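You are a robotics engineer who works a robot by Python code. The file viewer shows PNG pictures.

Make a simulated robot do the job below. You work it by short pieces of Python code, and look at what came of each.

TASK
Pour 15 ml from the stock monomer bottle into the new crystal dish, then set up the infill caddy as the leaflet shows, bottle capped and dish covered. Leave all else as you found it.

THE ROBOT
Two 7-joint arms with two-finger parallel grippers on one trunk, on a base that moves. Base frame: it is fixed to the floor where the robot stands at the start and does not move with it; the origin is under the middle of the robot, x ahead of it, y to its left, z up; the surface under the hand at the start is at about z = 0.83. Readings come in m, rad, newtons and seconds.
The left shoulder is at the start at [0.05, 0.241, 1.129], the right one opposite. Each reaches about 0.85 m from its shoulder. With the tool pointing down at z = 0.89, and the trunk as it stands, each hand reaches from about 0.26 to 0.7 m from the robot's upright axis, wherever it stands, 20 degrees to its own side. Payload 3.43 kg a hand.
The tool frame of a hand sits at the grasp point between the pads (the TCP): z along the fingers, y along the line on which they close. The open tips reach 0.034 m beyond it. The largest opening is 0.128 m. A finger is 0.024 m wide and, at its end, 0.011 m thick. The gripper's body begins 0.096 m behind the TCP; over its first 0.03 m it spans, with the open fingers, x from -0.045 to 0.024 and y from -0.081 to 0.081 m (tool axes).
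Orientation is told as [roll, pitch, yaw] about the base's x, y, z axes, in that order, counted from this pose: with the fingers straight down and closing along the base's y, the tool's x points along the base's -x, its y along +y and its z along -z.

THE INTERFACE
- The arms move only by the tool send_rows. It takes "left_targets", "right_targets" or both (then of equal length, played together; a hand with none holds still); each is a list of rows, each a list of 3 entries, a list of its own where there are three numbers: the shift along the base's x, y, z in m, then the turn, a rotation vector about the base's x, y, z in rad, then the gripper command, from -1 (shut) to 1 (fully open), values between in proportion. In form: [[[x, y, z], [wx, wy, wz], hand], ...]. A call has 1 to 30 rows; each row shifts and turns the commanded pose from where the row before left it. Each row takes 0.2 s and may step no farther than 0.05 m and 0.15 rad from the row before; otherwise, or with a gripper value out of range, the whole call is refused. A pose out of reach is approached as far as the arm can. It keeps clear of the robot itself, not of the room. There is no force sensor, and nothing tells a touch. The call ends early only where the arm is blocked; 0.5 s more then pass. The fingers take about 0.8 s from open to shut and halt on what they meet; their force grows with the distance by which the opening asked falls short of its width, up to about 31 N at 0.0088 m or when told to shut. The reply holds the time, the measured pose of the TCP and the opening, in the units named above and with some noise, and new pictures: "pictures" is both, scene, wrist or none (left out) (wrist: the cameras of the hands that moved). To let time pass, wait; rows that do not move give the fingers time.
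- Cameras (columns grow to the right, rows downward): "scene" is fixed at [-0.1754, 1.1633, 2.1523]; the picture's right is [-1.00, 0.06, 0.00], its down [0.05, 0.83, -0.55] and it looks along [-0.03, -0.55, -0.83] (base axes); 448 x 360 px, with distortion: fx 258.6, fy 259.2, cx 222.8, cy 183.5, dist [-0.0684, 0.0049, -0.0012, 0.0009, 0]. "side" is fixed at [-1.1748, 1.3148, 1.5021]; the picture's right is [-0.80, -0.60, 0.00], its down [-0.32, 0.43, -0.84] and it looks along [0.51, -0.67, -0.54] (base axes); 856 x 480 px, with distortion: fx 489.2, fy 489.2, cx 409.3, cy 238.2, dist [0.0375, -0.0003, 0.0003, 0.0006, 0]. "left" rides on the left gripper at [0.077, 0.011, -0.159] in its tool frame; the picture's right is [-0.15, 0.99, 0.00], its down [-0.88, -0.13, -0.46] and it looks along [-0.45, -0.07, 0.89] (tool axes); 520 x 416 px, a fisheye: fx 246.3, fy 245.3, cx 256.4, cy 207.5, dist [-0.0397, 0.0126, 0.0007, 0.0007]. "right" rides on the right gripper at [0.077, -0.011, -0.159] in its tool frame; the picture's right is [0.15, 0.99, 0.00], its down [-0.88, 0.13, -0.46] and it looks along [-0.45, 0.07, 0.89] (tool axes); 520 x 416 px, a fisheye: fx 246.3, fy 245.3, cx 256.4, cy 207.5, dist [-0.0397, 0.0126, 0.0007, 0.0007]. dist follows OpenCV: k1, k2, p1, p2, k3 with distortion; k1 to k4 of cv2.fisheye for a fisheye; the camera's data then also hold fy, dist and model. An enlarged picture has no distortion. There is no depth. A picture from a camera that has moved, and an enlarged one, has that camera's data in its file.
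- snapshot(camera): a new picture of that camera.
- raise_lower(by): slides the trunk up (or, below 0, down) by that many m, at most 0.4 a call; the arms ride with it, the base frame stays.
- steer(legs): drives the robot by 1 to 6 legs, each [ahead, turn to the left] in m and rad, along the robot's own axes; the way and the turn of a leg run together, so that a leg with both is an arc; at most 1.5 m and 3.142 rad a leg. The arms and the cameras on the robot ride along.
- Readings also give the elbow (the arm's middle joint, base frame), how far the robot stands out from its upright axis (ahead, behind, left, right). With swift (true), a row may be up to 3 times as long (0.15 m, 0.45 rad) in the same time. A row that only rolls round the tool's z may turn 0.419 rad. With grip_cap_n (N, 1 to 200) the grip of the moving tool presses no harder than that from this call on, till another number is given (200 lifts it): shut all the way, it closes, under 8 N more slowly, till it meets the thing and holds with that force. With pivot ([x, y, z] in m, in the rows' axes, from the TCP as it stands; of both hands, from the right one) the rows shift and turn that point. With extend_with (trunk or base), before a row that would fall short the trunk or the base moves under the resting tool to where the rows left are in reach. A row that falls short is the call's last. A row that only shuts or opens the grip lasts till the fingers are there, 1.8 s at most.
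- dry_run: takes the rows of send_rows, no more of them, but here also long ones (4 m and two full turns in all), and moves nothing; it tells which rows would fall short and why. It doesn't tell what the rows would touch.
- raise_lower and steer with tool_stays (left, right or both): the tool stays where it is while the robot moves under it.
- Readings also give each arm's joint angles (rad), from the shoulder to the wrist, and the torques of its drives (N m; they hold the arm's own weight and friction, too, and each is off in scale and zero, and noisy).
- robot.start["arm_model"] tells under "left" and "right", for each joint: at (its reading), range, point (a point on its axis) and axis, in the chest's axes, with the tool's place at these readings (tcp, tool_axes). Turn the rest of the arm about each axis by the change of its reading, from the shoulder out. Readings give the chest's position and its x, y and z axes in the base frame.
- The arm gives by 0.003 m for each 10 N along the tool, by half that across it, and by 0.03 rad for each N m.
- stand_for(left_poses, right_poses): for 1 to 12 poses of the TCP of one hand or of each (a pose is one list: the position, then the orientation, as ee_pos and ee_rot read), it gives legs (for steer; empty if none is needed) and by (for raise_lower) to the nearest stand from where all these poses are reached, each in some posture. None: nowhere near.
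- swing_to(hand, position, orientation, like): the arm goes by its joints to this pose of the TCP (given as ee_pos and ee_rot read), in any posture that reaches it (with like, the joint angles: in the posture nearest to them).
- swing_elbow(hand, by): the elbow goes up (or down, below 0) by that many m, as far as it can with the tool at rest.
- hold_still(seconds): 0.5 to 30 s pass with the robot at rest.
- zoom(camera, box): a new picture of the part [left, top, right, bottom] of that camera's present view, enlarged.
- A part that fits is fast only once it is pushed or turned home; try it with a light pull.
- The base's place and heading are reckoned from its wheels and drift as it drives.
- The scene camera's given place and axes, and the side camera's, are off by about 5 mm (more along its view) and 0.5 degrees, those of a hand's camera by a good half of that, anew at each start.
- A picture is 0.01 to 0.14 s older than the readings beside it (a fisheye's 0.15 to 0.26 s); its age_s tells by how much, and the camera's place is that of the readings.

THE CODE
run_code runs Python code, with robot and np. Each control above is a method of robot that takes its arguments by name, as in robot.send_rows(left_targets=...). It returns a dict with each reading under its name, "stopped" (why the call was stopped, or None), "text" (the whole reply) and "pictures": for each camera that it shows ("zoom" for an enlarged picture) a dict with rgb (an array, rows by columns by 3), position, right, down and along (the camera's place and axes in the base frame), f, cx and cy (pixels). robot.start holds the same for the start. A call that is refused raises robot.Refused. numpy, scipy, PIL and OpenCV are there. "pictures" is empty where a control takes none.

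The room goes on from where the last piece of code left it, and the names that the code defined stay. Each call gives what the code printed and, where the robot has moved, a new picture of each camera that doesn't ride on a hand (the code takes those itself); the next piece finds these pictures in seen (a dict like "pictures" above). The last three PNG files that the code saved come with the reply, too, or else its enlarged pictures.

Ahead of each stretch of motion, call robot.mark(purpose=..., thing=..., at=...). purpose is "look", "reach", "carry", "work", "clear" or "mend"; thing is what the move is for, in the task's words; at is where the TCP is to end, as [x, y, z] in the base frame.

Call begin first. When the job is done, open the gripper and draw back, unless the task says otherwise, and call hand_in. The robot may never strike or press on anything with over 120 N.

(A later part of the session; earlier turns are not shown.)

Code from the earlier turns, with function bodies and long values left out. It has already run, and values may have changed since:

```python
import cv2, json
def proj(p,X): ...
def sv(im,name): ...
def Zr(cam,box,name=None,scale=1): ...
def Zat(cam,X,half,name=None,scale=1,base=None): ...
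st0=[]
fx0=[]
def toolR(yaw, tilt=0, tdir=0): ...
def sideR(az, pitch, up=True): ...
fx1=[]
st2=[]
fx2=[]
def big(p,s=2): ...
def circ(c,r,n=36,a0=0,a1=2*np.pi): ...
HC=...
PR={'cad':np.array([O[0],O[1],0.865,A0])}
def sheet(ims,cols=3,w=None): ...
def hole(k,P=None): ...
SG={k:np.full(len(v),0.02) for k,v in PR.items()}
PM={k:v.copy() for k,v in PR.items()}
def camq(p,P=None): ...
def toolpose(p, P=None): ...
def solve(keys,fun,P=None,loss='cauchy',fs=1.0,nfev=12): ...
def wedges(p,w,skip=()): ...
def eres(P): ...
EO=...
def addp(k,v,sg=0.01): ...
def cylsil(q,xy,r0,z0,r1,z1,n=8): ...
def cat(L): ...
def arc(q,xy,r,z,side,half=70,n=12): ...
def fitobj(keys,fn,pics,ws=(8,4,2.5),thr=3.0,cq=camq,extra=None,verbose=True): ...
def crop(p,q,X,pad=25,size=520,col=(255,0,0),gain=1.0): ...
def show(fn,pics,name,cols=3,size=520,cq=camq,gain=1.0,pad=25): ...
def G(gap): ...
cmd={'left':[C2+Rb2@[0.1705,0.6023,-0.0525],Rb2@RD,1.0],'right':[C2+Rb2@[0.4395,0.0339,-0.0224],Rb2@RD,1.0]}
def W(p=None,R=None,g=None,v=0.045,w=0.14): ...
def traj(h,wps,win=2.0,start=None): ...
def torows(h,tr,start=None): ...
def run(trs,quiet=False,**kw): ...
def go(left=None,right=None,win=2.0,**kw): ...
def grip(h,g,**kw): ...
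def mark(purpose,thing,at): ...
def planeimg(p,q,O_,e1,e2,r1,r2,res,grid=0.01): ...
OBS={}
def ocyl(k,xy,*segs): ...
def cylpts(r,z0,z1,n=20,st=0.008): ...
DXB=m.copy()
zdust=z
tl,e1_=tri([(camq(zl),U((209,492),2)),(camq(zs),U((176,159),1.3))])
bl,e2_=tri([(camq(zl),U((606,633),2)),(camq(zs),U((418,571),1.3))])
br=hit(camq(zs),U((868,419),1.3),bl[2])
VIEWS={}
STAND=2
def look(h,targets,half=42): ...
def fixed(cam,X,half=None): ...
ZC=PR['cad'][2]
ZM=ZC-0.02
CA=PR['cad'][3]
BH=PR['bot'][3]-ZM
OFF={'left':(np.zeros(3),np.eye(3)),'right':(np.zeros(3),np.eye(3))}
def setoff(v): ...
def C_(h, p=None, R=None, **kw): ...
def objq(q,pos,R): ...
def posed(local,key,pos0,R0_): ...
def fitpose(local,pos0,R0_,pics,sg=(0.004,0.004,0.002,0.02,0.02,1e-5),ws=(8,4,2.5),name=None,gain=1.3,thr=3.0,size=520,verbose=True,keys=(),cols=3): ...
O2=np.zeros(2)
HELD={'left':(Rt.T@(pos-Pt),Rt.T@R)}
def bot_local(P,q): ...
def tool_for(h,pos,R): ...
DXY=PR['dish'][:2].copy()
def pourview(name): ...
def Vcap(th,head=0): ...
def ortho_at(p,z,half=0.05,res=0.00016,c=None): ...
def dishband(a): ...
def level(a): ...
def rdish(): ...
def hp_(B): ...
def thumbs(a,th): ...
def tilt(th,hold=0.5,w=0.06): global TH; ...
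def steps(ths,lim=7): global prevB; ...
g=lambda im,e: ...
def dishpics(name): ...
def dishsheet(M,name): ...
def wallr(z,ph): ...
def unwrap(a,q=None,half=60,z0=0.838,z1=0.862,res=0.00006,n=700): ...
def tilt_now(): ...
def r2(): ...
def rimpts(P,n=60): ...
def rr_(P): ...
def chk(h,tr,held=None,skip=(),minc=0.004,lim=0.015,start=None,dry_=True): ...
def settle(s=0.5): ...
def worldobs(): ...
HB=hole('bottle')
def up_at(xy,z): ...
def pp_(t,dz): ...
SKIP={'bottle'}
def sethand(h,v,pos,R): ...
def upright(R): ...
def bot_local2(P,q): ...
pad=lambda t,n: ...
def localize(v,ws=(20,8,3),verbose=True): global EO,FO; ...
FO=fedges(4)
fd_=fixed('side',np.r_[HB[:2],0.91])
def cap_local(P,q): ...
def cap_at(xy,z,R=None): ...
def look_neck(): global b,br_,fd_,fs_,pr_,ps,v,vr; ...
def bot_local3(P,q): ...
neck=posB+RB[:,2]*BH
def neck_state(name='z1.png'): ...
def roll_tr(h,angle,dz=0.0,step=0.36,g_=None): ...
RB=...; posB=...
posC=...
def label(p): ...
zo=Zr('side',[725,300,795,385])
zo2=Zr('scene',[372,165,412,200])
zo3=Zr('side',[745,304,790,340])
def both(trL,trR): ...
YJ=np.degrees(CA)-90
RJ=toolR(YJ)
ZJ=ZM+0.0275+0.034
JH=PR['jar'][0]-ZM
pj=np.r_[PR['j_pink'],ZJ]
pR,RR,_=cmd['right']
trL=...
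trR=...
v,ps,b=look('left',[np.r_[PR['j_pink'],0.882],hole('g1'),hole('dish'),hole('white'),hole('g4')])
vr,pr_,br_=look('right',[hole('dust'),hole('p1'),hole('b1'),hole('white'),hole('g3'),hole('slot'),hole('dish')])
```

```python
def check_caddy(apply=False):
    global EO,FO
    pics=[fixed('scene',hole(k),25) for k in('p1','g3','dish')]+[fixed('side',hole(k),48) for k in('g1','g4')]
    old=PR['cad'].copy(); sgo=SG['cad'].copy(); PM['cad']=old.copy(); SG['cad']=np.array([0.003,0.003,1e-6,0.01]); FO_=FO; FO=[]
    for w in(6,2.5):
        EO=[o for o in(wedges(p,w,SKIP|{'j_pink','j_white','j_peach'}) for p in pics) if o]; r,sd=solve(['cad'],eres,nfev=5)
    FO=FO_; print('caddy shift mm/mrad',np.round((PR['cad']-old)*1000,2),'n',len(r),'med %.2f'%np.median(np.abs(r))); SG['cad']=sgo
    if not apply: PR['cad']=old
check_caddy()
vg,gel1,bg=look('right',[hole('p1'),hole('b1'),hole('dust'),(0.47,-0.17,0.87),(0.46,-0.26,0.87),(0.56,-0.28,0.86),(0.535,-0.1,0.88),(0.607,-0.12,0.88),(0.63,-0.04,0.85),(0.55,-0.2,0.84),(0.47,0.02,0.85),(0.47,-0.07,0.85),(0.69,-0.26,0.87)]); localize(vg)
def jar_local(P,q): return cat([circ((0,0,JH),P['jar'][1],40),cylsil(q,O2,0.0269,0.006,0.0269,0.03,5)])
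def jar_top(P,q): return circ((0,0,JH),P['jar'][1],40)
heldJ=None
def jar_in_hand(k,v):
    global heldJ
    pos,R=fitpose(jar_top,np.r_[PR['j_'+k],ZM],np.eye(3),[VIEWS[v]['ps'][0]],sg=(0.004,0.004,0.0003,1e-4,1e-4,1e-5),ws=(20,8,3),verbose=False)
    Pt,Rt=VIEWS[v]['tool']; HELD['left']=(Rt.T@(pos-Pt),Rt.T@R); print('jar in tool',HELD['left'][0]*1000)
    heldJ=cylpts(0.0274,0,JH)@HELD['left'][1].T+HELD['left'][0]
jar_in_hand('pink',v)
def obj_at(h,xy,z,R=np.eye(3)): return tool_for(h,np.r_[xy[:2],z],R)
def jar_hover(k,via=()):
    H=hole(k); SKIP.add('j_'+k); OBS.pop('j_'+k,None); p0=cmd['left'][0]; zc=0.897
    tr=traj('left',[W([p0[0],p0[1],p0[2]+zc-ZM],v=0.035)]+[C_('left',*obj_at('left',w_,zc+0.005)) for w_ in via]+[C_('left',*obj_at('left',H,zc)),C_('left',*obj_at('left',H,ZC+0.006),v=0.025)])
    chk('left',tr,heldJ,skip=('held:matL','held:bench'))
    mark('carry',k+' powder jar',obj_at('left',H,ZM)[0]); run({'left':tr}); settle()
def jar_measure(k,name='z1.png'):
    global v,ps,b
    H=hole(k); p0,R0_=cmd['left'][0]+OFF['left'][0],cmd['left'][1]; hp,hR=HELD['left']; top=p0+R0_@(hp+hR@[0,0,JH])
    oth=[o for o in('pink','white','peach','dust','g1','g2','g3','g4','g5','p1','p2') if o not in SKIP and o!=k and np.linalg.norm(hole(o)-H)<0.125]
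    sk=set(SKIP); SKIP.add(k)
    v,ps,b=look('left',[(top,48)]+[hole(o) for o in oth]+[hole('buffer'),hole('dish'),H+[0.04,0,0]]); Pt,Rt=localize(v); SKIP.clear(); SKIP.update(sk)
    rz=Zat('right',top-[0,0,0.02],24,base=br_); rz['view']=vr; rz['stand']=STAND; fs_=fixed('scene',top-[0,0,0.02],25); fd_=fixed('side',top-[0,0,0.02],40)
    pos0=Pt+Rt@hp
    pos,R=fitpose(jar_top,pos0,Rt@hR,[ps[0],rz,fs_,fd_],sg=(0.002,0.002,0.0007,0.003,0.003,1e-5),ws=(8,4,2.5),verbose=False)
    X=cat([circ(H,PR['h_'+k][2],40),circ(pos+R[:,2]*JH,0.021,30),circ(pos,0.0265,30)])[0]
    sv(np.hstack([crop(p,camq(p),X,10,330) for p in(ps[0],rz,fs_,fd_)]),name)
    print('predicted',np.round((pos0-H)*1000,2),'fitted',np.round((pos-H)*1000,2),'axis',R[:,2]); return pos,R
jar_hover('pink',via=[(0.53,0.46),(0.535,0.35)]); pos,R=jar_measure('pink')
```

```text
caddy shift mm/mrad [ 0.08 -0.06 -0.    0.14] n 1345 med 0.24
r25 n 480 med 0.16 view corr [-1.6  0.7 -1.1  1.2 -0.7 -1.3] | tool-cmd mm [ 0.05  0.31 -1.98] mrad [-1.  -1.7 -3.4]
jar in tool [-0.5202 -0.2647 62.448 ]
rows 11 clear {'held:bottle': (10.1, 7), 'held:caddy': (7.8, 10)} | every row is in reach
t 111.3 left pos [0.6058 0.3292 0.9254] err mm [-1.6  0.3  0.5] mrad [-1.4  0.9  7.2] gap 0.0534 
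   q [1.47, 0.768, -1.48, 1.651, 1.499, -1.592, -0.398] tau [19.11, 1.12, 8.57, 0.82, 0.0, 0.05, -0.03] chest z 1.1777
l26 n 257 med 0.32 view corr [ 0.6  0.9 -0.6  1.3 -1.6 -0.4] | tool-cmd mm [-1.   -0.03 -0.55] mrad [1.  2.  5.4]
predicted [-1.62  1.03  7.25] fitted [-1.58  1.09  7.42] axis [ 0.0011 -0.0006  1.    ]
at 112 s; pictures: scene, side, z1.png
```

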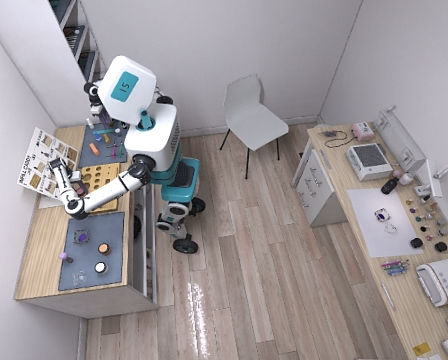

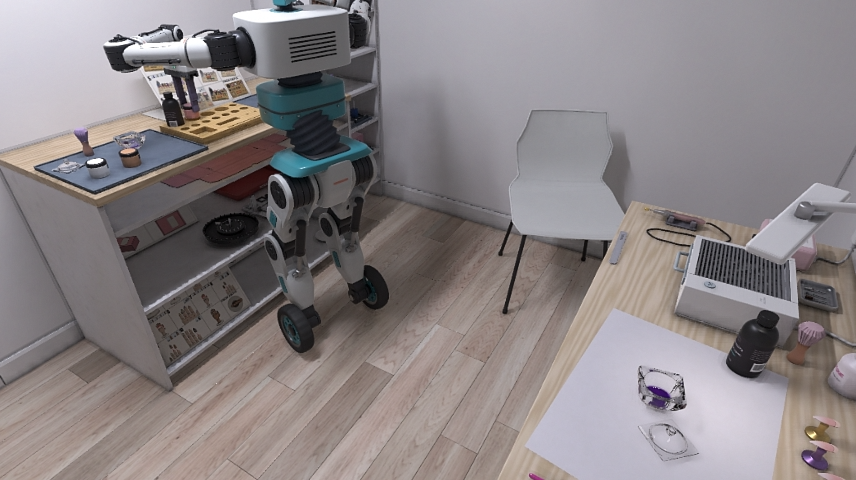

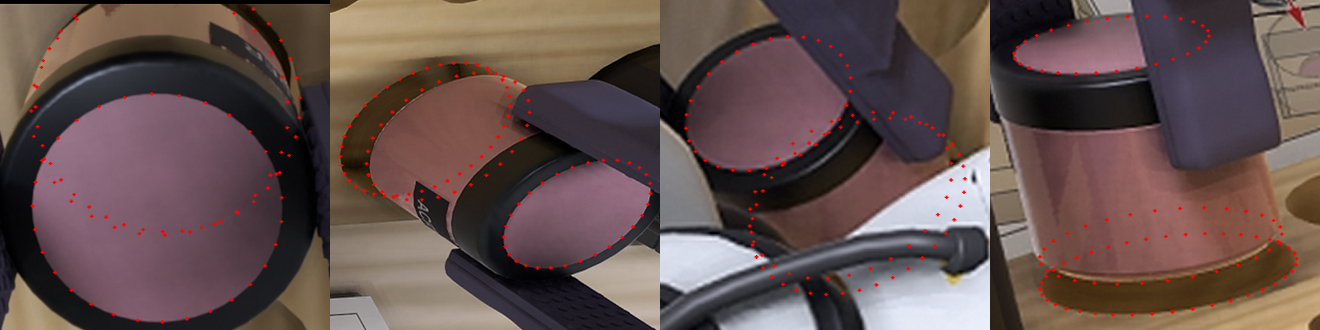

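```python
def insert(h,H,R,zseat,ztop=None,vdown=0.009):
    ztop=ZC if ztop is None else ztop
    go(**{h:[C_(h,*obj_at(h,H,ztop+0.0025,R),v=0.004),C_(h,*obj_at(h,H,zseat,R),v=vdown)]},win=1.0); settle()
sethand('left',v,pos,R); insert('left',hole('pink'),upright(R),ZM-0.0002); pos,R=jar_measure('pink')
```

```text
t 113.2 left pos [0.6093 0.3291 0.8981] err mm [0.4 1.3 0.8] mrad [-1.   3.   7.2] gap 0.0534 
   q [1.421, 0.757, -1.496, 1.625, 1.463, -1.545, -0.412] tau [18.54, 1.03, 8.15, 0.29, -0.31, 0.1, -0.04] chest z 1.1777
l27 n 223 med 0.30 view corr [ 1.7  2.6 -1.   2.4 -0.4 -1. ] | tool-cmd mm [ 0.4   0.43 -0.37] mrad [0.7 4.6 5.2]
predicted [  1.24   0.44 -20.01] fitted [  1.31   0.43 -19.88] axis [0.0017 0.0011 1.    ]
at 114 s; pictures: scene, side, z1.png
```

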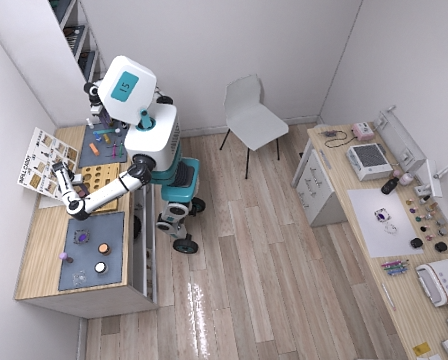

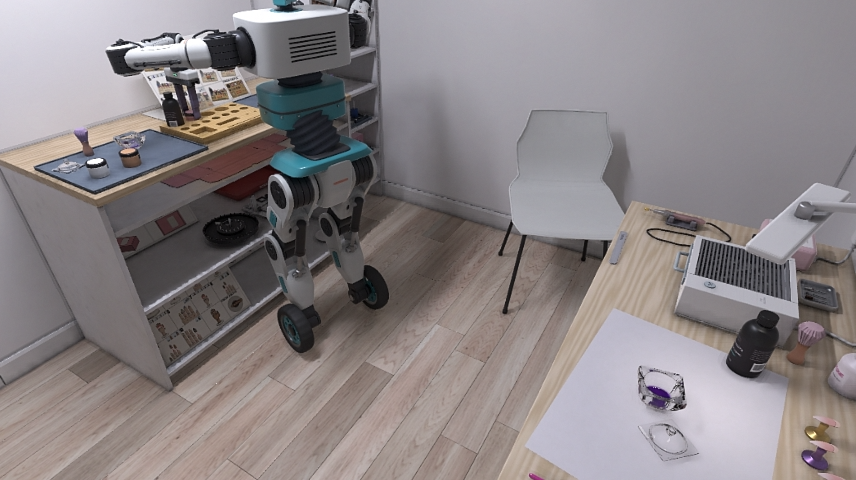

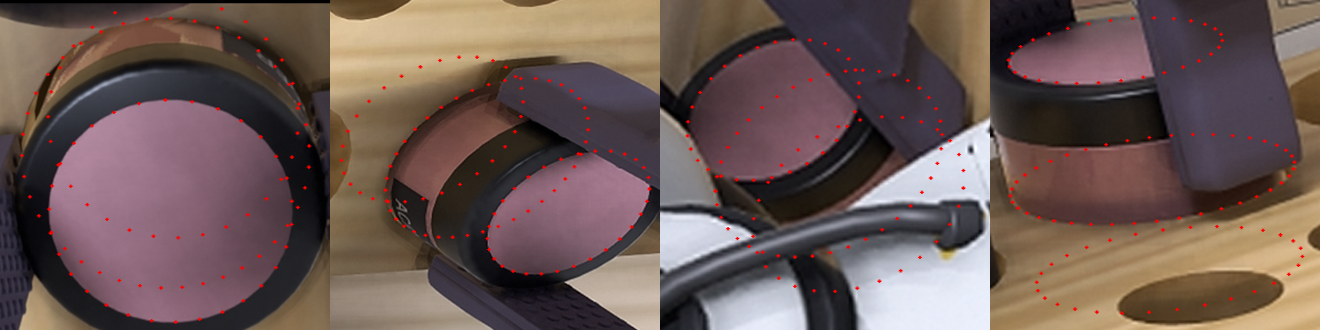

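```python
def jar_next(prev,k):
    global v,ps,b
    setoff(v); keep=OFF['left']; SKIP.add(prev); ocyl('j_'+prev,hole(prev),(0.0274,ZM,0.882))
    p0=cmd['left'][0]; mark('clear',prev+' powder jar',p0+[0,0,0.045]); grip('left',G(0.072),quiet=True)
    OFF['left']=(np.array([0.0005,-0.0005,-0.001]),keep[1]); pj=np.r_[PR['j_'+k],ZJ]
    tr=traj('left',[W(p0+[0,0,0.05],v=0.03),W([0.51,0.36,0.965]),C_('left',pj+[0,0,0.06],RJ,g=G(0.074)),C_('left',pj,v=0.025)])
    chk('left',tr); mark('reach',k+' powder jar',pj); run({'left':tr}); grip('left',-1)
    oth=[o for o in('white','peach') if o!=k and 'j_'+o not in SKIP]
    v,ps,b=look('left',[np.r_[PR['j_'+k],0.882]]+[np.r_[PR['j_'+o],0.882] for o in oth]+[hole('dish')])
    for p in ps: p['skip']=p['skip']|{'j_'+k}
    localize(v); jar_in_hand(k,v); OFF['left']=keep
def jar_hover(k,via=()):
    H=hole(k); SKIP.add('j_'+k); OBS.pop('j_'+k,None); p0=cmd['left'][0]; zc=0.9
    tr=traj('left',[W([p0[0],p0[1],p0[2]+zc-ZM],v=0.035)]+[C_('left',*obj_at('left',w_,zc+0.005)) for w_ in via]+[C_('left',*obj_at('left',H,zc)),C_('left',*obj_at('left',H,ZC+0.005),v=0.015)])
    chk('left',tr,heldJ,skip=('held:matL','held:bench'))
    mark('carry',k+' powder jar',obj_at('left',H,ZM)[0]); run({'left':tr}); settle()
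jar_next('pink','white'); jar_hover('white',via=[(0.52,0.38)]); pos,R=jar_measure('white')
```

```text
rows 18 clear {'hand:caddy': (11.9, 0), 'hand:j_pink': (7.3, 0), 'hand:bottle': (4.5, 4), 'hand:j_white': (9.2, 17)} | every row is in reach
t 118.3 left pos [0.4188 0.7704 0.8978] err mm [-0.4  1.3  0.7] mrad [ 0.7  4.6 -1.9] gap 0.0724 
   q [1.494, 1.986, -1.655, 1.752, 1.573, -1.412, -1.531] tau [1.4, 2.29, 8.56, 0.41, -0.07, 0.09, 0.0] chest z 1.1743
t 119.4 left pos [0.419  0.7702 0.8981] err mm [-0.2  1.1  1. ] mrad [ 0.9  2.6 -1.9] gap 0.0537 
   q [1.494, 1.988, -1.655, 1.752, 1.571, -1.412, -1.531] tau [1.57, 2.0, 8.14, 0.19, -0.02, 0.02, -0.03] chest z 1.1743
l28 n 0 med -1.00 view corr [0. 0. 0. 0. 0. 0.] | tool-cmd mm [0.08 2.74 1.44] mrad [3.4 0.9 0.4]
jar in tool [-2.2965 -0.3852 62.873 ]
rows 19 clear {'held:j_pink': (13.8, 15), 'held:caddy': (5.2, 18)} | every row is in reach
t 123.6 left pos [0.6138 0.26   0.923 ] err mm [ 0.1 -0.1  0.1] mrad [ 0.7 -0.4 -2.1] gap 0.0537 
   q [1.477, 0.56, -1.491, 1.518, 1.482, -1.593, -0.349] tau [20.55, 1.34, 8.44, 0.7, -0.02, 0.08, -0.03] chest z 1.1773
l29 n 245 med 0.22 view corr [ 2.6  3.  -0.7  1.7 -0.7 -0.2] | tool-cmd mm [ 0.78 -0.25 -1.29] mrad [-0.1  1.7 -2.5]
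predicted [ 0.54 -0.73  4.08] fitted [ 0.54 -0.48  4.63] axis [-0.0029  0.0007  1.    ]
at 124 s; pictures: scene, side, z1.png
```

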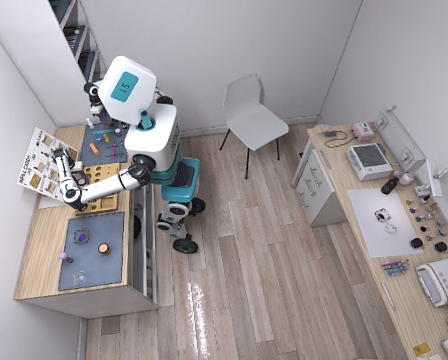

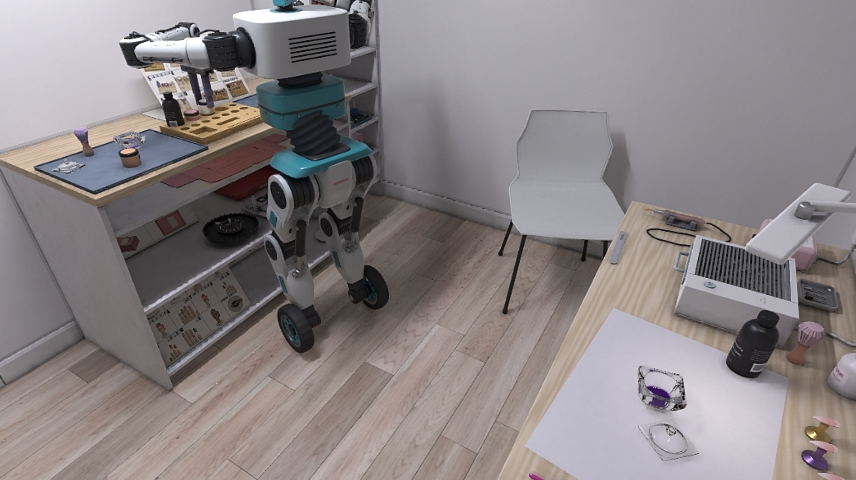

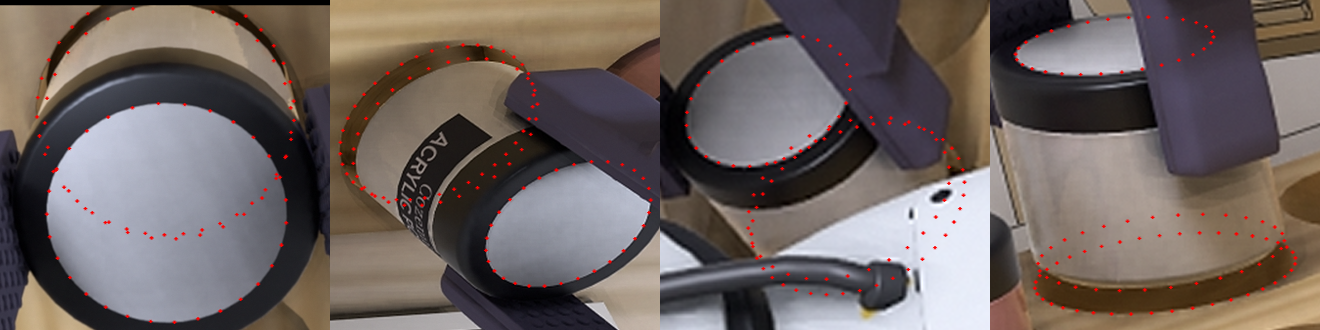

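```python
sethand('left',v,pos,R); insert('left',hole('white'),upright(R),ZM-0.0002); pos,R=jar_measure('white','z2.png')
assert abs(pos[2]-ZM)<0.0015
jar_next('white','peach'); jar_hover('peach',via=[(0.51,0.36)]); pos,R=jar_measure('peach')
```

```text
t 125.2 left pos [0.6144 0.2618 0.8978] err mm [ 1.   1.2 -0.3] mrad [-1.9 -3.5 -2.1] gap 0.0537 
   q [1.436, 0.562, -1.504, 1.511, 1.449, -1.555, -0.354] tau [20.79, 0.15, 8.47, 0.91, 0.01, 0.07, -0.02] chest z 1.1773
l30 n 241 med 0.25 view corr [-0.6  2.6 -0.5  0.9 -2.   0.7] | tool-cmd mm [ 1.13  0.19 -0.29] mrad [-1.7 -0.3 -2.1]
predicted [  0.48   0.33 -19.2 ] fitted [  0.51   0.4  -19.13] axis [-0.0023  0.0008  1.    ]
rows 16 clear {'hand:caddy': (12.9, 0), 'hand:j_white': (7.5, 1), 'hand:bottle': (14.5, 5), 'hand:j_peach': (9.1, 14)} | every row is in reach
t 130.1 left pos [0.4199 0.6708 0.8974] err mm [0.5 0.8 0.3] mrad [-3.7 -0.5  2.9] gap 0.0726 
   q [1.417, 1.967, -1.59, 2.07, 1.546, -1.4, -1.182] tau [1.89, 3.79, 7.6, 0.58, -0.05, 0.07, -0.02] chest z 1.1702
t 131.4 left pos [0.4198 0.6708 0.8974] err mm [0.4 0.8 0.3] mrad [-3.7 -0.5  2.9] gap 0.0538 
   q [1.417, 1.967, -1.59, 2.07, 1.546, -1.398, -1.18] tau [2.38, 3.18, 7.53, 0.38, 0.0, 0.03, -0.03] chest z 1.1702
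l31 n 0 med -1.00 view corr [0. 0. 0. 0. 0. 0.] | tool-cmd mm [ 0.39  1.63 -0.17] mrad [-3.9 -3.3  2.1]
jar in tool [-0.8008 -0.3312 61.8267]
rows 18 clear {'held:j_white': (13.4, 14), 'held:caddy': (5.2, 17)} | every row is in reach
t 135.4 left pos [0.6193 0.1914 0.921 ] err mm [-0.2  0.9 -0.7] mrad [ 0.5  2.7 -1.3] gap 0.0538 
   q [1.443, 0.344, -1.457, 1.326, 1.436, -1.607, -0.311] tau [21.92, 0.84, 8.12, 1.28, -0.02, 0.1, 0.0] chest z 1.1844
l32 n 226 med 0.20 view corr [ 1.7  3.  -1.1  1.5 -1.2 -0.9] | tool-cmd mm [ 0.28  0.03 -1.27] mrad [-0.5  2.6 -1.5]
predicted [-1.03 -0.08  4.01] fitted [-1.02  0.06  4.52] axis [0.0033 0.0002 1.    ]
at 136 s; pictures: scene, side, z2.png, z1.png
```

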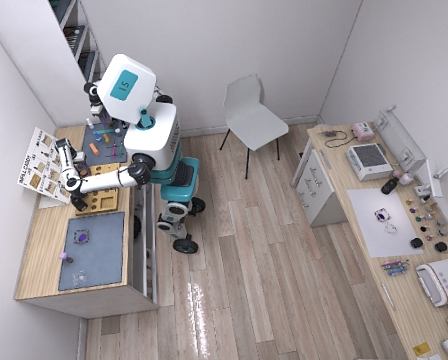

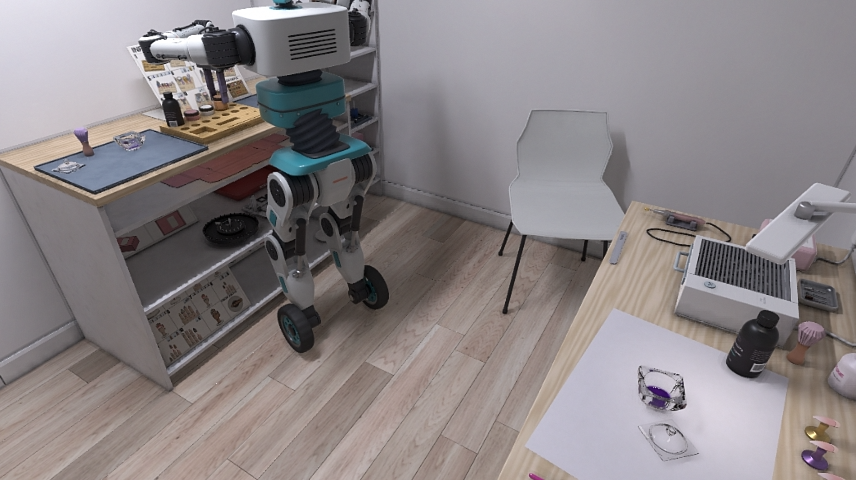

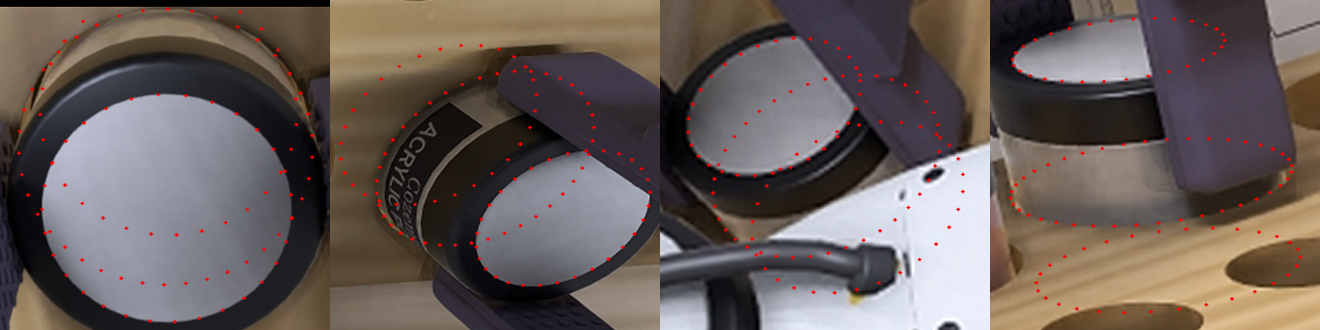

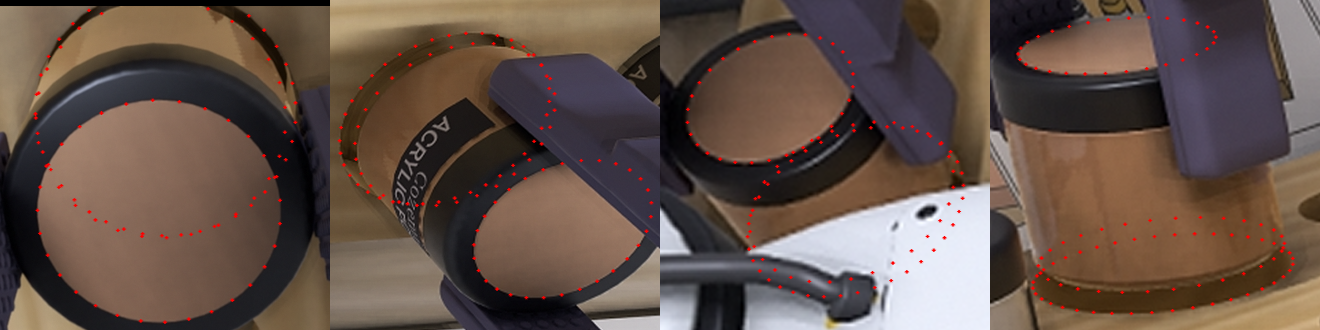

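```python
sethand('left',v,pos,R); insert('left',hole('peach')-[0.0003,0.0003,0],upright(R),ZM-0.0005); pos,R=jar_measure('peach','z2.png')
addp('db',[DXB[0],DXB[1],0.014,0.0128,0.091,0.0107])
def dust_local(P,q):
    _,_,rb,rt,ht,rf=P['db']
    return cat([cylsil(q,O2,rb,0.004,rb,0.02,6),arc(q,O2,rb-0.0006,0.0006,'near',65,10),circ((0,0,ht),rt,24),cylsil(q,O2,0.0093,0.035,rf,0.049,4)])
def dustfn(P,q):
    pos=np.r_[P['db'][:2],ZM]; X,Tn=dust_local(P,objq(q,pos,np.eye(3))); return X+pos,Tn
DPX=[zdust,st0[12],fx0[14],VIEWS['l4']['ps'][3],VIEWS['l10']['ps'][4],st2[14]]
fitobj(['db'],dustfn,DPX,ws=(10,5,2.5)); show(dustfn,DPX,'z1.png',6,260,pad=15)
```

```text
t 137.0 left pos [0.6201 0.1899 0.8968] err mm [ 0.1 -0.2  0.1] mrad [-1.6  5.7 -1.3] gap 0.0538 
   q [1.403, 0.339, -1.471, 1.312, 1.405, -1.569, -0.319] tau [20.99, 0.82, 7.49, 1.37, -0.08, 0.17, 0.0] chest z 1.1844
l33 n 212 med 0.27 view corr [ 1.   0.6  0.3  1.9 -1.7 -1.5] | tool-cmd mm [ 0.22  0.19 -0.71] mrad [-0.9  5.3 -1.8]
predicted [ -0.53  -0.16 -19.94] fitted [ -0.52  -0.22 -19.97] axis [0.0028 0.0007 1.    ]
n 240 med 0.45 inl 0.88
   db [0.6046 0.7145 0.0141 0.013  0.0911 0.0107] [0.     0.     0.     0.     0.0001 0.0001]
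at 138 s; pictures: scene, side, z2.png, z1.png
```

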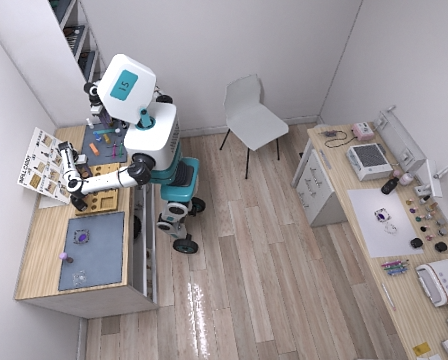

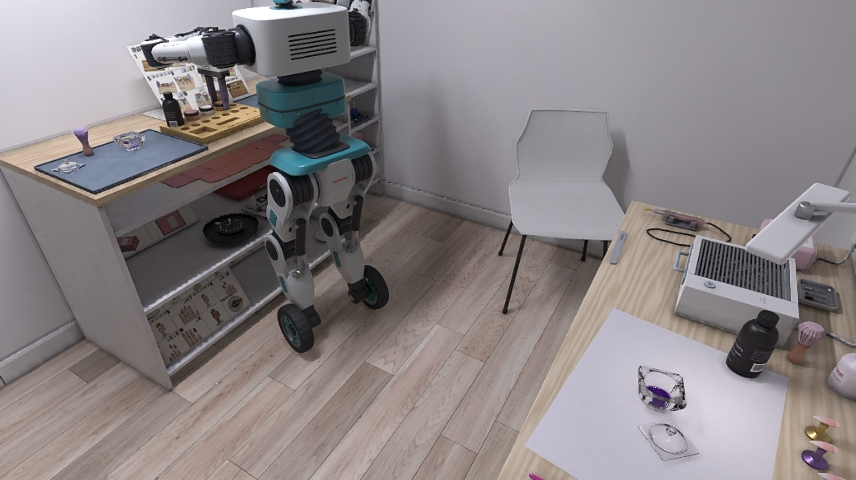

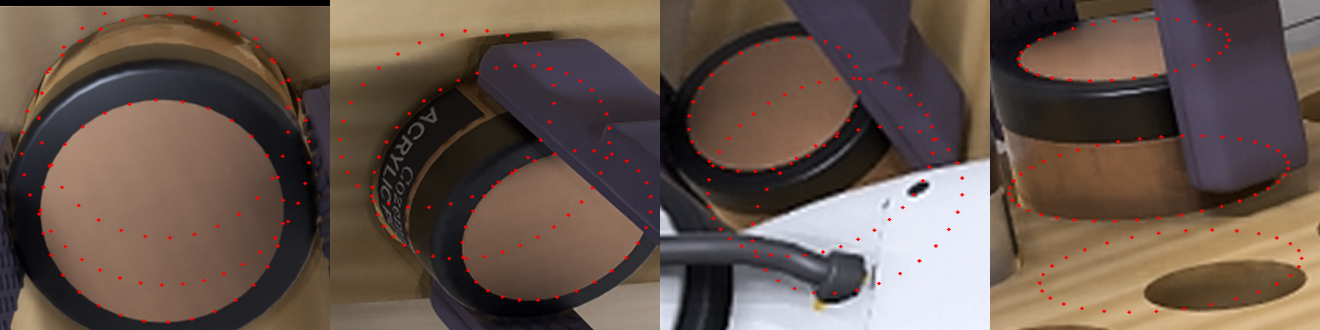

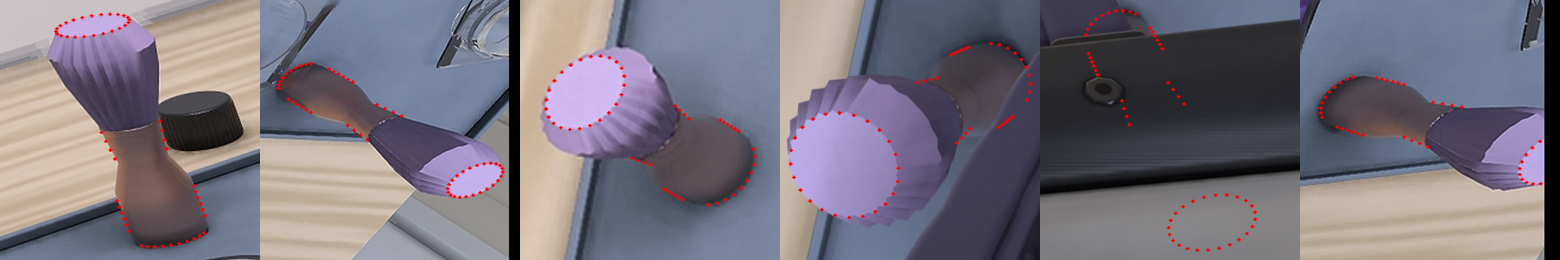

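```python
setoff(v); OFFCAD=OFF['left']; SKIP.add('peach'); ocyl('j_peach',hole('peach'),(0.0274,ZM,0.882))
p0=cmd['left'][0]; mark('clear','peach powder jar',p0+[0,0,0.045]); grip('left',G(0.07),quiet=True)
DXB=np.r_[PR['db'][:2],ZM]; ocyl('dust',DXB,(0.0142,ZM,ZM+0.06),(0.0195,ZM+0.06,ZM+0.092)); pd=DXB+[0,0,0.098]
OFF['left']=(np.array([0.0005,-0.0003,-0.0005]),np.eye(3))
tr=traj('left',[W(p0+[0,0,0.05],v=0.03),W([0.575,0.3,1.03]),W([0.575,0.48,1.035]),C_('left',pd+[0,-0.01,0.065],RJ,g=G(0.06)),C_('left',pd+[0,0,0.04],v=0.03),C_('left',pd,v=0.02)])
chk('left',tr); mark('reach','dust brush',pd); run({'left':tr}); grip('left',-1,grip_cap_n=14); settle()
v,ps,b=look('left',[(DXB+[0,0,0.05],50),np.r_[0.528,0.806,0.85],np.r_[DXY,0.86]])
fs_=fixed('scene',DXB+[0,0,0.05],25); fd_=fixed('side',DXB+[0,0,0.05],48)
sv(np.hstack([ps[0]['rgb'],cv2.resize(fd_['rgb'].astype(np.uint8),(929,520))[:,200:720]]).astype(np.uint8),'z1.png')
```

```text
rows 19 clear {'hand:caddy': (11.3, 0), 'hand:j_peach': (7.1, 1), 'hand:dust': (10.0, 18)} | every row is in reach
t 142.6 left pos [0.6053 0.717  0.934 ] err mm [1.2 2.2 0.9] mrad [-1.8 -2.2 -0. ] gap 0.0603 
   q [1.271, 1.388, -1.265, 1.258, 1.517, -1.56, -1.428] tau [11.39, 6.98, 7.61, 0.32, 0.03, 0.13, -0.04] chest z 1.1901
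t 144.4 left pos [0.6052 0.7171 0.9339] err mm [1.1 2.3 0.8] mrad [-1.8 -2.2 -0. ] gap 0.0369 
   q [1.271, 1.388, -1.265, 1.26, 1.517, -1.559, -1.428] tau [11.85, 6.26, 7.73, 0.51, -0.01, 0.06, -0.04] chest z 1.1901
at 145 s; pictures: scene, side, z1.png
```

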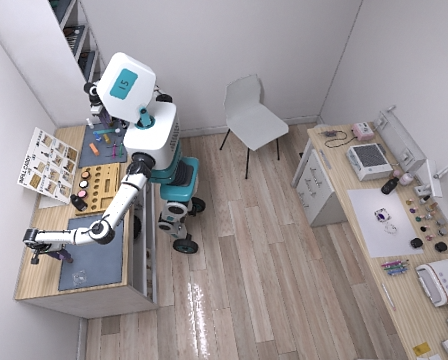

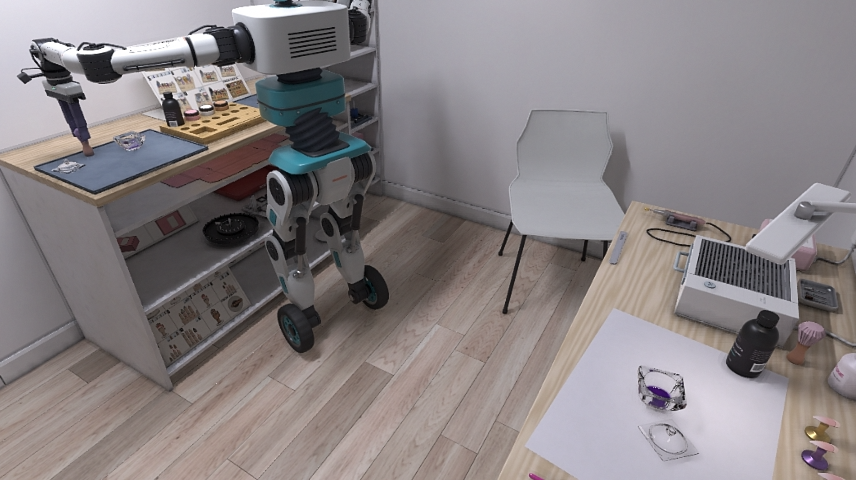

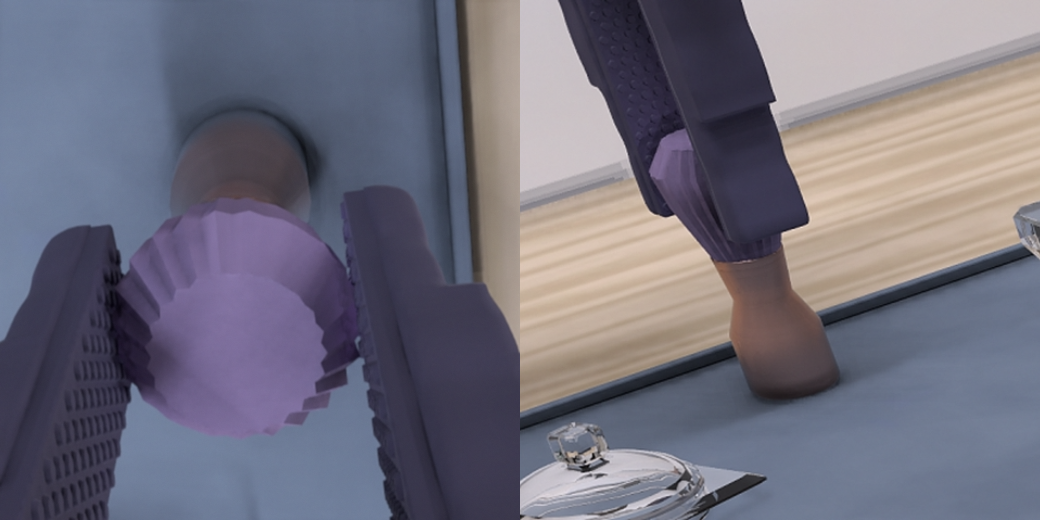

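```python
Pt,Rt=toolpose(b); VIEWS[v]['tool']=(Pt,Rt); lidpic=ps[1]
pos,R=fitpose(dust_local,DXB,np.eye(3),[ps[0]],sg=(0.004,0.004,0.0003,0.002,0.002,1e-5),ws=(16,8,3),verbose=False)
HELD['left']=(Rt.T@(pos-Pt),Rt.T@R); print(HELD['left'][0]*1000)
heldD=np.vstack([cylpts(0.0142,0,0.05),cylpts(0.019,0.07,0.09)])@HELD['left'][1].T+HELD['left'][0]
OFF['left']=OFFCAD; H=hole('dust'); del OBS['dust']; p0=cmd['left'][0]
tr=traj('left',[W(p0+[0,0,0.065],v=0.03),C_('left',*obj_at('left',(0.535,0.45),0.905)),C_('left',*obj_at('left',(0.545,0.24),0.905)),C_('left',*obj_at('left',H,0.9),v=0.035),C_('left',*obj_at('left',H,ZC+0.005),v=0.015)])
chk('left',tr,heldD,skip=('held:matL','held:bench')); mark('carry','dust brush',obj_at('left',H,ZM)[0]); run({'left':tr}); settle()
def measure(h,k,local,hmid,rad,oth=None,name='z1.png',sg=(0.002,0.002,0.0007,0.02,0.02,1e-5),half=48,ws=(10,5,2.5),other=True,cams=('scene','side')):
    global v,ps,b
    H=hole(k); p0,R0_=cmd[h][0]+OFF[h][0],cmd[h][1]; hp,hR=HELD[h]; mid=p0+R0_@(hp+hR@[0,0,hmid])
    if oth is None: oth=[o for o in list(HC) if o not in SKIP and o!=k and np.linalg.norm(hole(o)-H)<0.125]+['buffer','slot']
    sk=set(SKIP); SKIP.add(k); v,ps,b=look(h,[(mid,half)]+[hole(o) for o in oth]+[H]); Pt,Rt=localize(v); SKIP.clear(); SKIP.update(sk)
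    pics=[ps[0]]
    if other:
        oh='right' if h=='left' else 'left'; ov=WATCH[oh]; rz=Zat(oh,mid,34,base=VIEWS[ov]['base']); rz['view']=ov; rz['stand']=STAND; pics.append(rz)
    pics+=[fixed(c,mid,25 if c=='scene' else 44) for c in cams]
    pos0=Pt+Rt@hp; pos,R=fitpose(local,pos0,Rt@hR,pics,sg=sg,ws=ws,verbose=False)
    fn=posed(local,'o',pos0,Rt@hR); ims=[]
    for p in pics:
        X=np.vstack([fn(PR,camq(p))[0],circ(H,rad,24)[0]]); ims.append(crop(p,camq(p),X,10,360))
    sv(np.hstack(ims),name)
    print('predicted',np.round((pos0-H)*1000,2),'fitted',np.round((pos-H)*1000,2),'axis',R[:,2]); return pos,R
WATCH={'right':vr}
pos,R=measure('left','dust',dust_local,0.045,0.0152)
```

```text
[-2.2213 -0.2074 98.5305]
rows 21 clear {'held:caddy': (5.6, 20)} | every row is in reach
t 149.4 left pos [0.6265 0.1333 0.9595] err mm [0.4 0.6 0.6] mrad [-0.1 -0.1 -1.8] gap 0.0369 
   q [1.494, 0.138, -1.405, 1.1, 1.429, -1.676, -0.34] tau [22.59, 0.82, 7.11, 1.33, -0.05, 0.09, 0.0] chest z 1.1887
l35 n 242 med 0.22 view corr [-0.6 -0.   0.3  1.8 -0.1 -0.5] | tool-cmd mm [ 0.67 -0.07 -1.24] mrad [ 0.   1.5 -1. ]
predicted [ 0.83 -0.17  4.47] fitted [0.82 0.34 5.03] axis [-0.0048 -0.0053  1.    ]
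at 150 s; pictures: scene, side, z1.png
```

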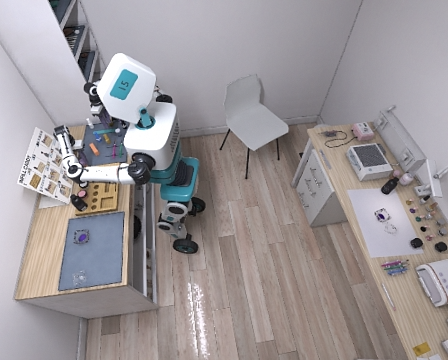

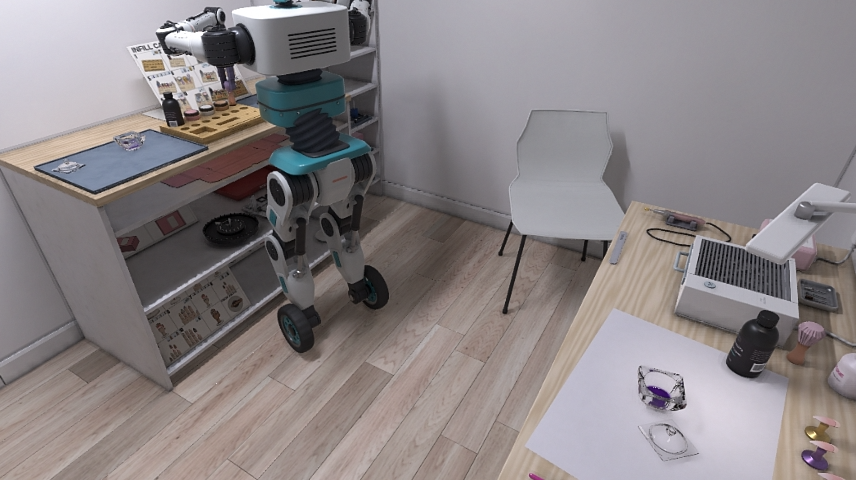

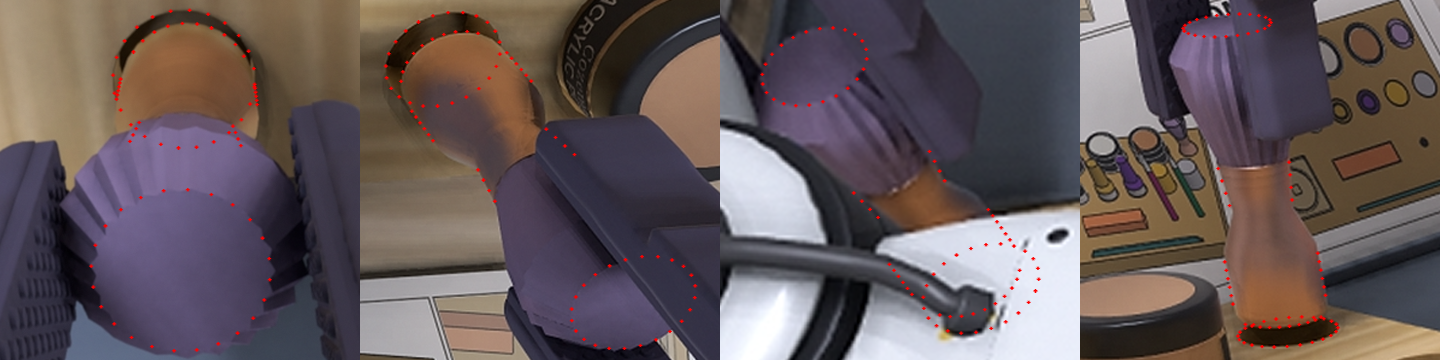

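```python
sethand('left',v,pos,R); insert('left',hole('dust'),upright(R),ZM-0.0005)
def dust_top(P,q):
    _,_,rb,rt,ht,rf=P['db']; return cat([circ((0,0,ht),rt,24),cylsil(q,O2,0.0093,0.035,rf,0.049,4)])
pos,R=measure('left','dust',dust_top,0.055,0.0152)
eu=(br-bl)/np.linalg.norm(br-bl); ev=(bl-tl)/np.linalg.norm(bl-tl); LW=np.linalg.norm(br-bl); LH=np.linalg.norm(bl-tl)
def leaf(cam,u0,u1,v0,v1,base,res=0.00016):
    c=tl+eu*(u0+u1)/2*LW+ev*(v0+v1)/2*LH; z=Zat(cam,c,30 if cam in('scene',) else 55,base=base); z['view']=base.get('view'); z['stand']=base.get('stand')
    return planeimg(z,camq(z),tl,eu,ev,(u0*LW,u1*LW),(v0*LH,v1*LH),res,0)
sv(np.hstack([leaf('right',0.5,0.75,0.7,1.0,br_),leaf('right',0.74,1.0,0.7,1.0,br_)]),'z2.png')
```

```text
t 151.1 left pos [0.625  0.1344 0.9351] err mm [-0.7  1.5  1.8] mrad [-3.  -3.6 -1.8] gap 0.0369 
   q [1.45, 0.148, -1.415, 1.11, 1.403, -1.635, -0.34] tau [22.39, 0.68, 7.17, 1.32, -0.05, 0.1, -0.04] chest z 1.1887
l36 n 219 med 0.22 view corr [ 0.2  3.  -0.7  0.7 -0.7 -1. ] | tool-cmd mm [ 0.59  0.29 -0.33] mrad [-2.8 -2.4 -1.2]
predicted [  0.3    0.09 -19.58] fitted [ -0.53   0.41 -19.5 ] axis [ 0.0056 -0.0002  1.    ]
at 152 s; pictures: scene, side, z1.png, z2.png
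```

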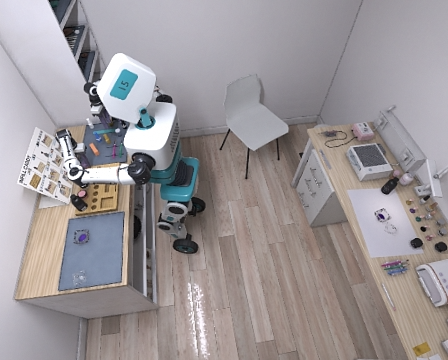

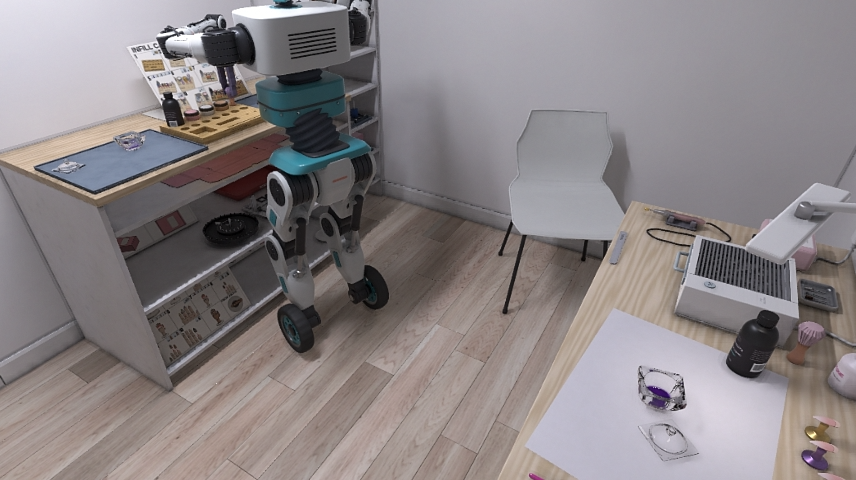

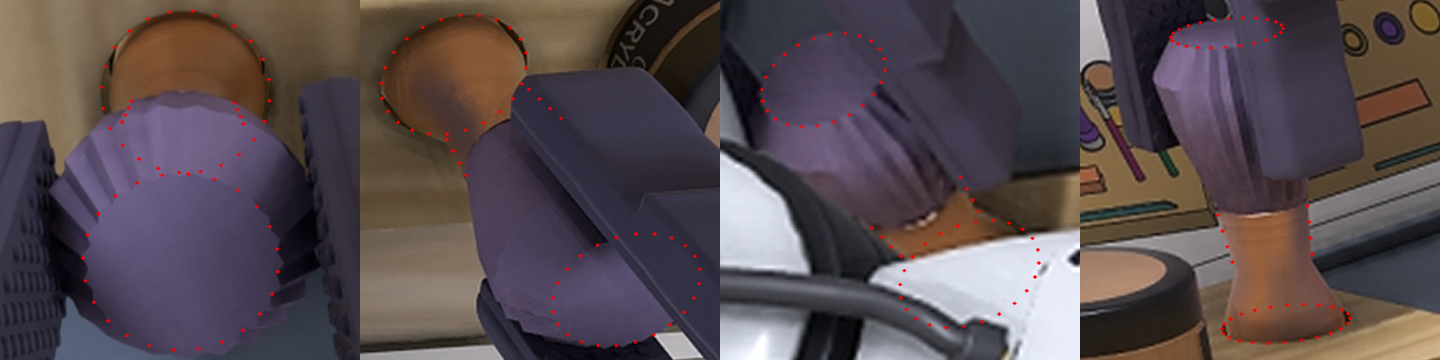

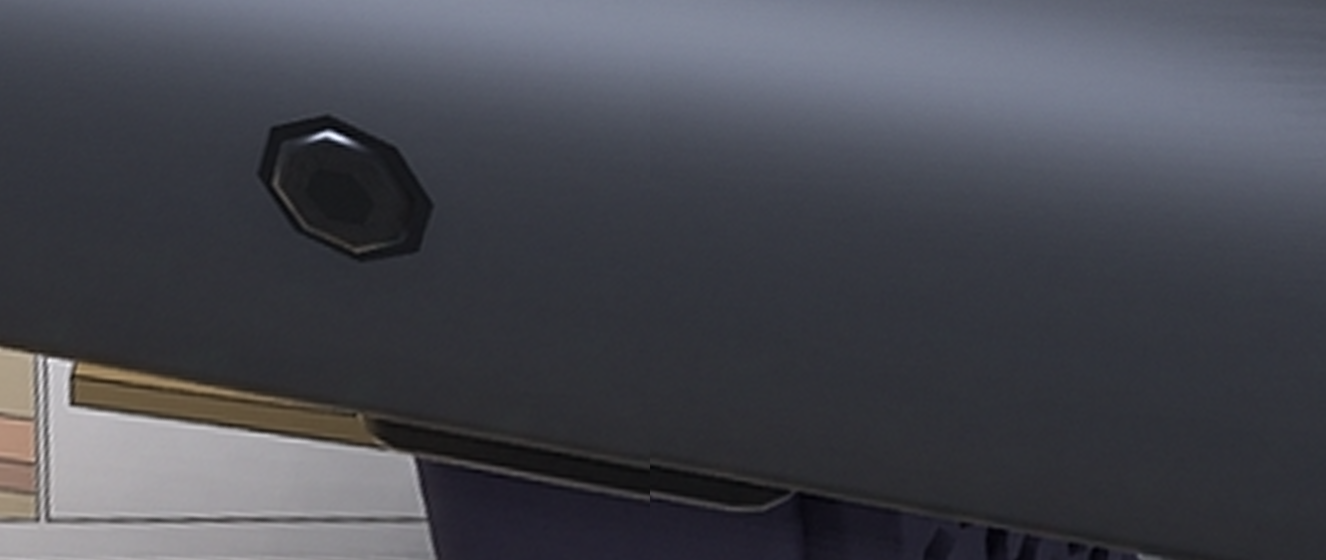

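```python
for p in fx0+fx1+fx2: p.setdefault('view',None)
def prof(p,xy,w=0.025,h=0.1,res=0.00018):
    q=camq(p); c=np.r_[xy[:2],ZM]; e1=np.cross(c-q['position'],[0,0,1]); e1/=np.linalg.norm(e1); return planeimg(p,q,c,e1,np.array([0,0,-1.]),(-w,w),(-h,0.012),res)
cb=dict(b); 
bq=b
gq=dict(blue=[(fx0[2],None)])
qb=camq(dict(globals()['fx0'][2]))
sv(sheet([big(p,0.75) for p in gel1[3:13]],5),'z1.png')
sv(np.hstack([prof(fx0[3],(0.607,-0.122)),prof(fx0[3],(0.535,-0.097)),prof(fx0[1],(0.472,-0.168)),prof(fx0[1],(0.56,-0.285))]),'z2.png')
```

```text
at 152 s; pictures: z1.png, z2.png
```

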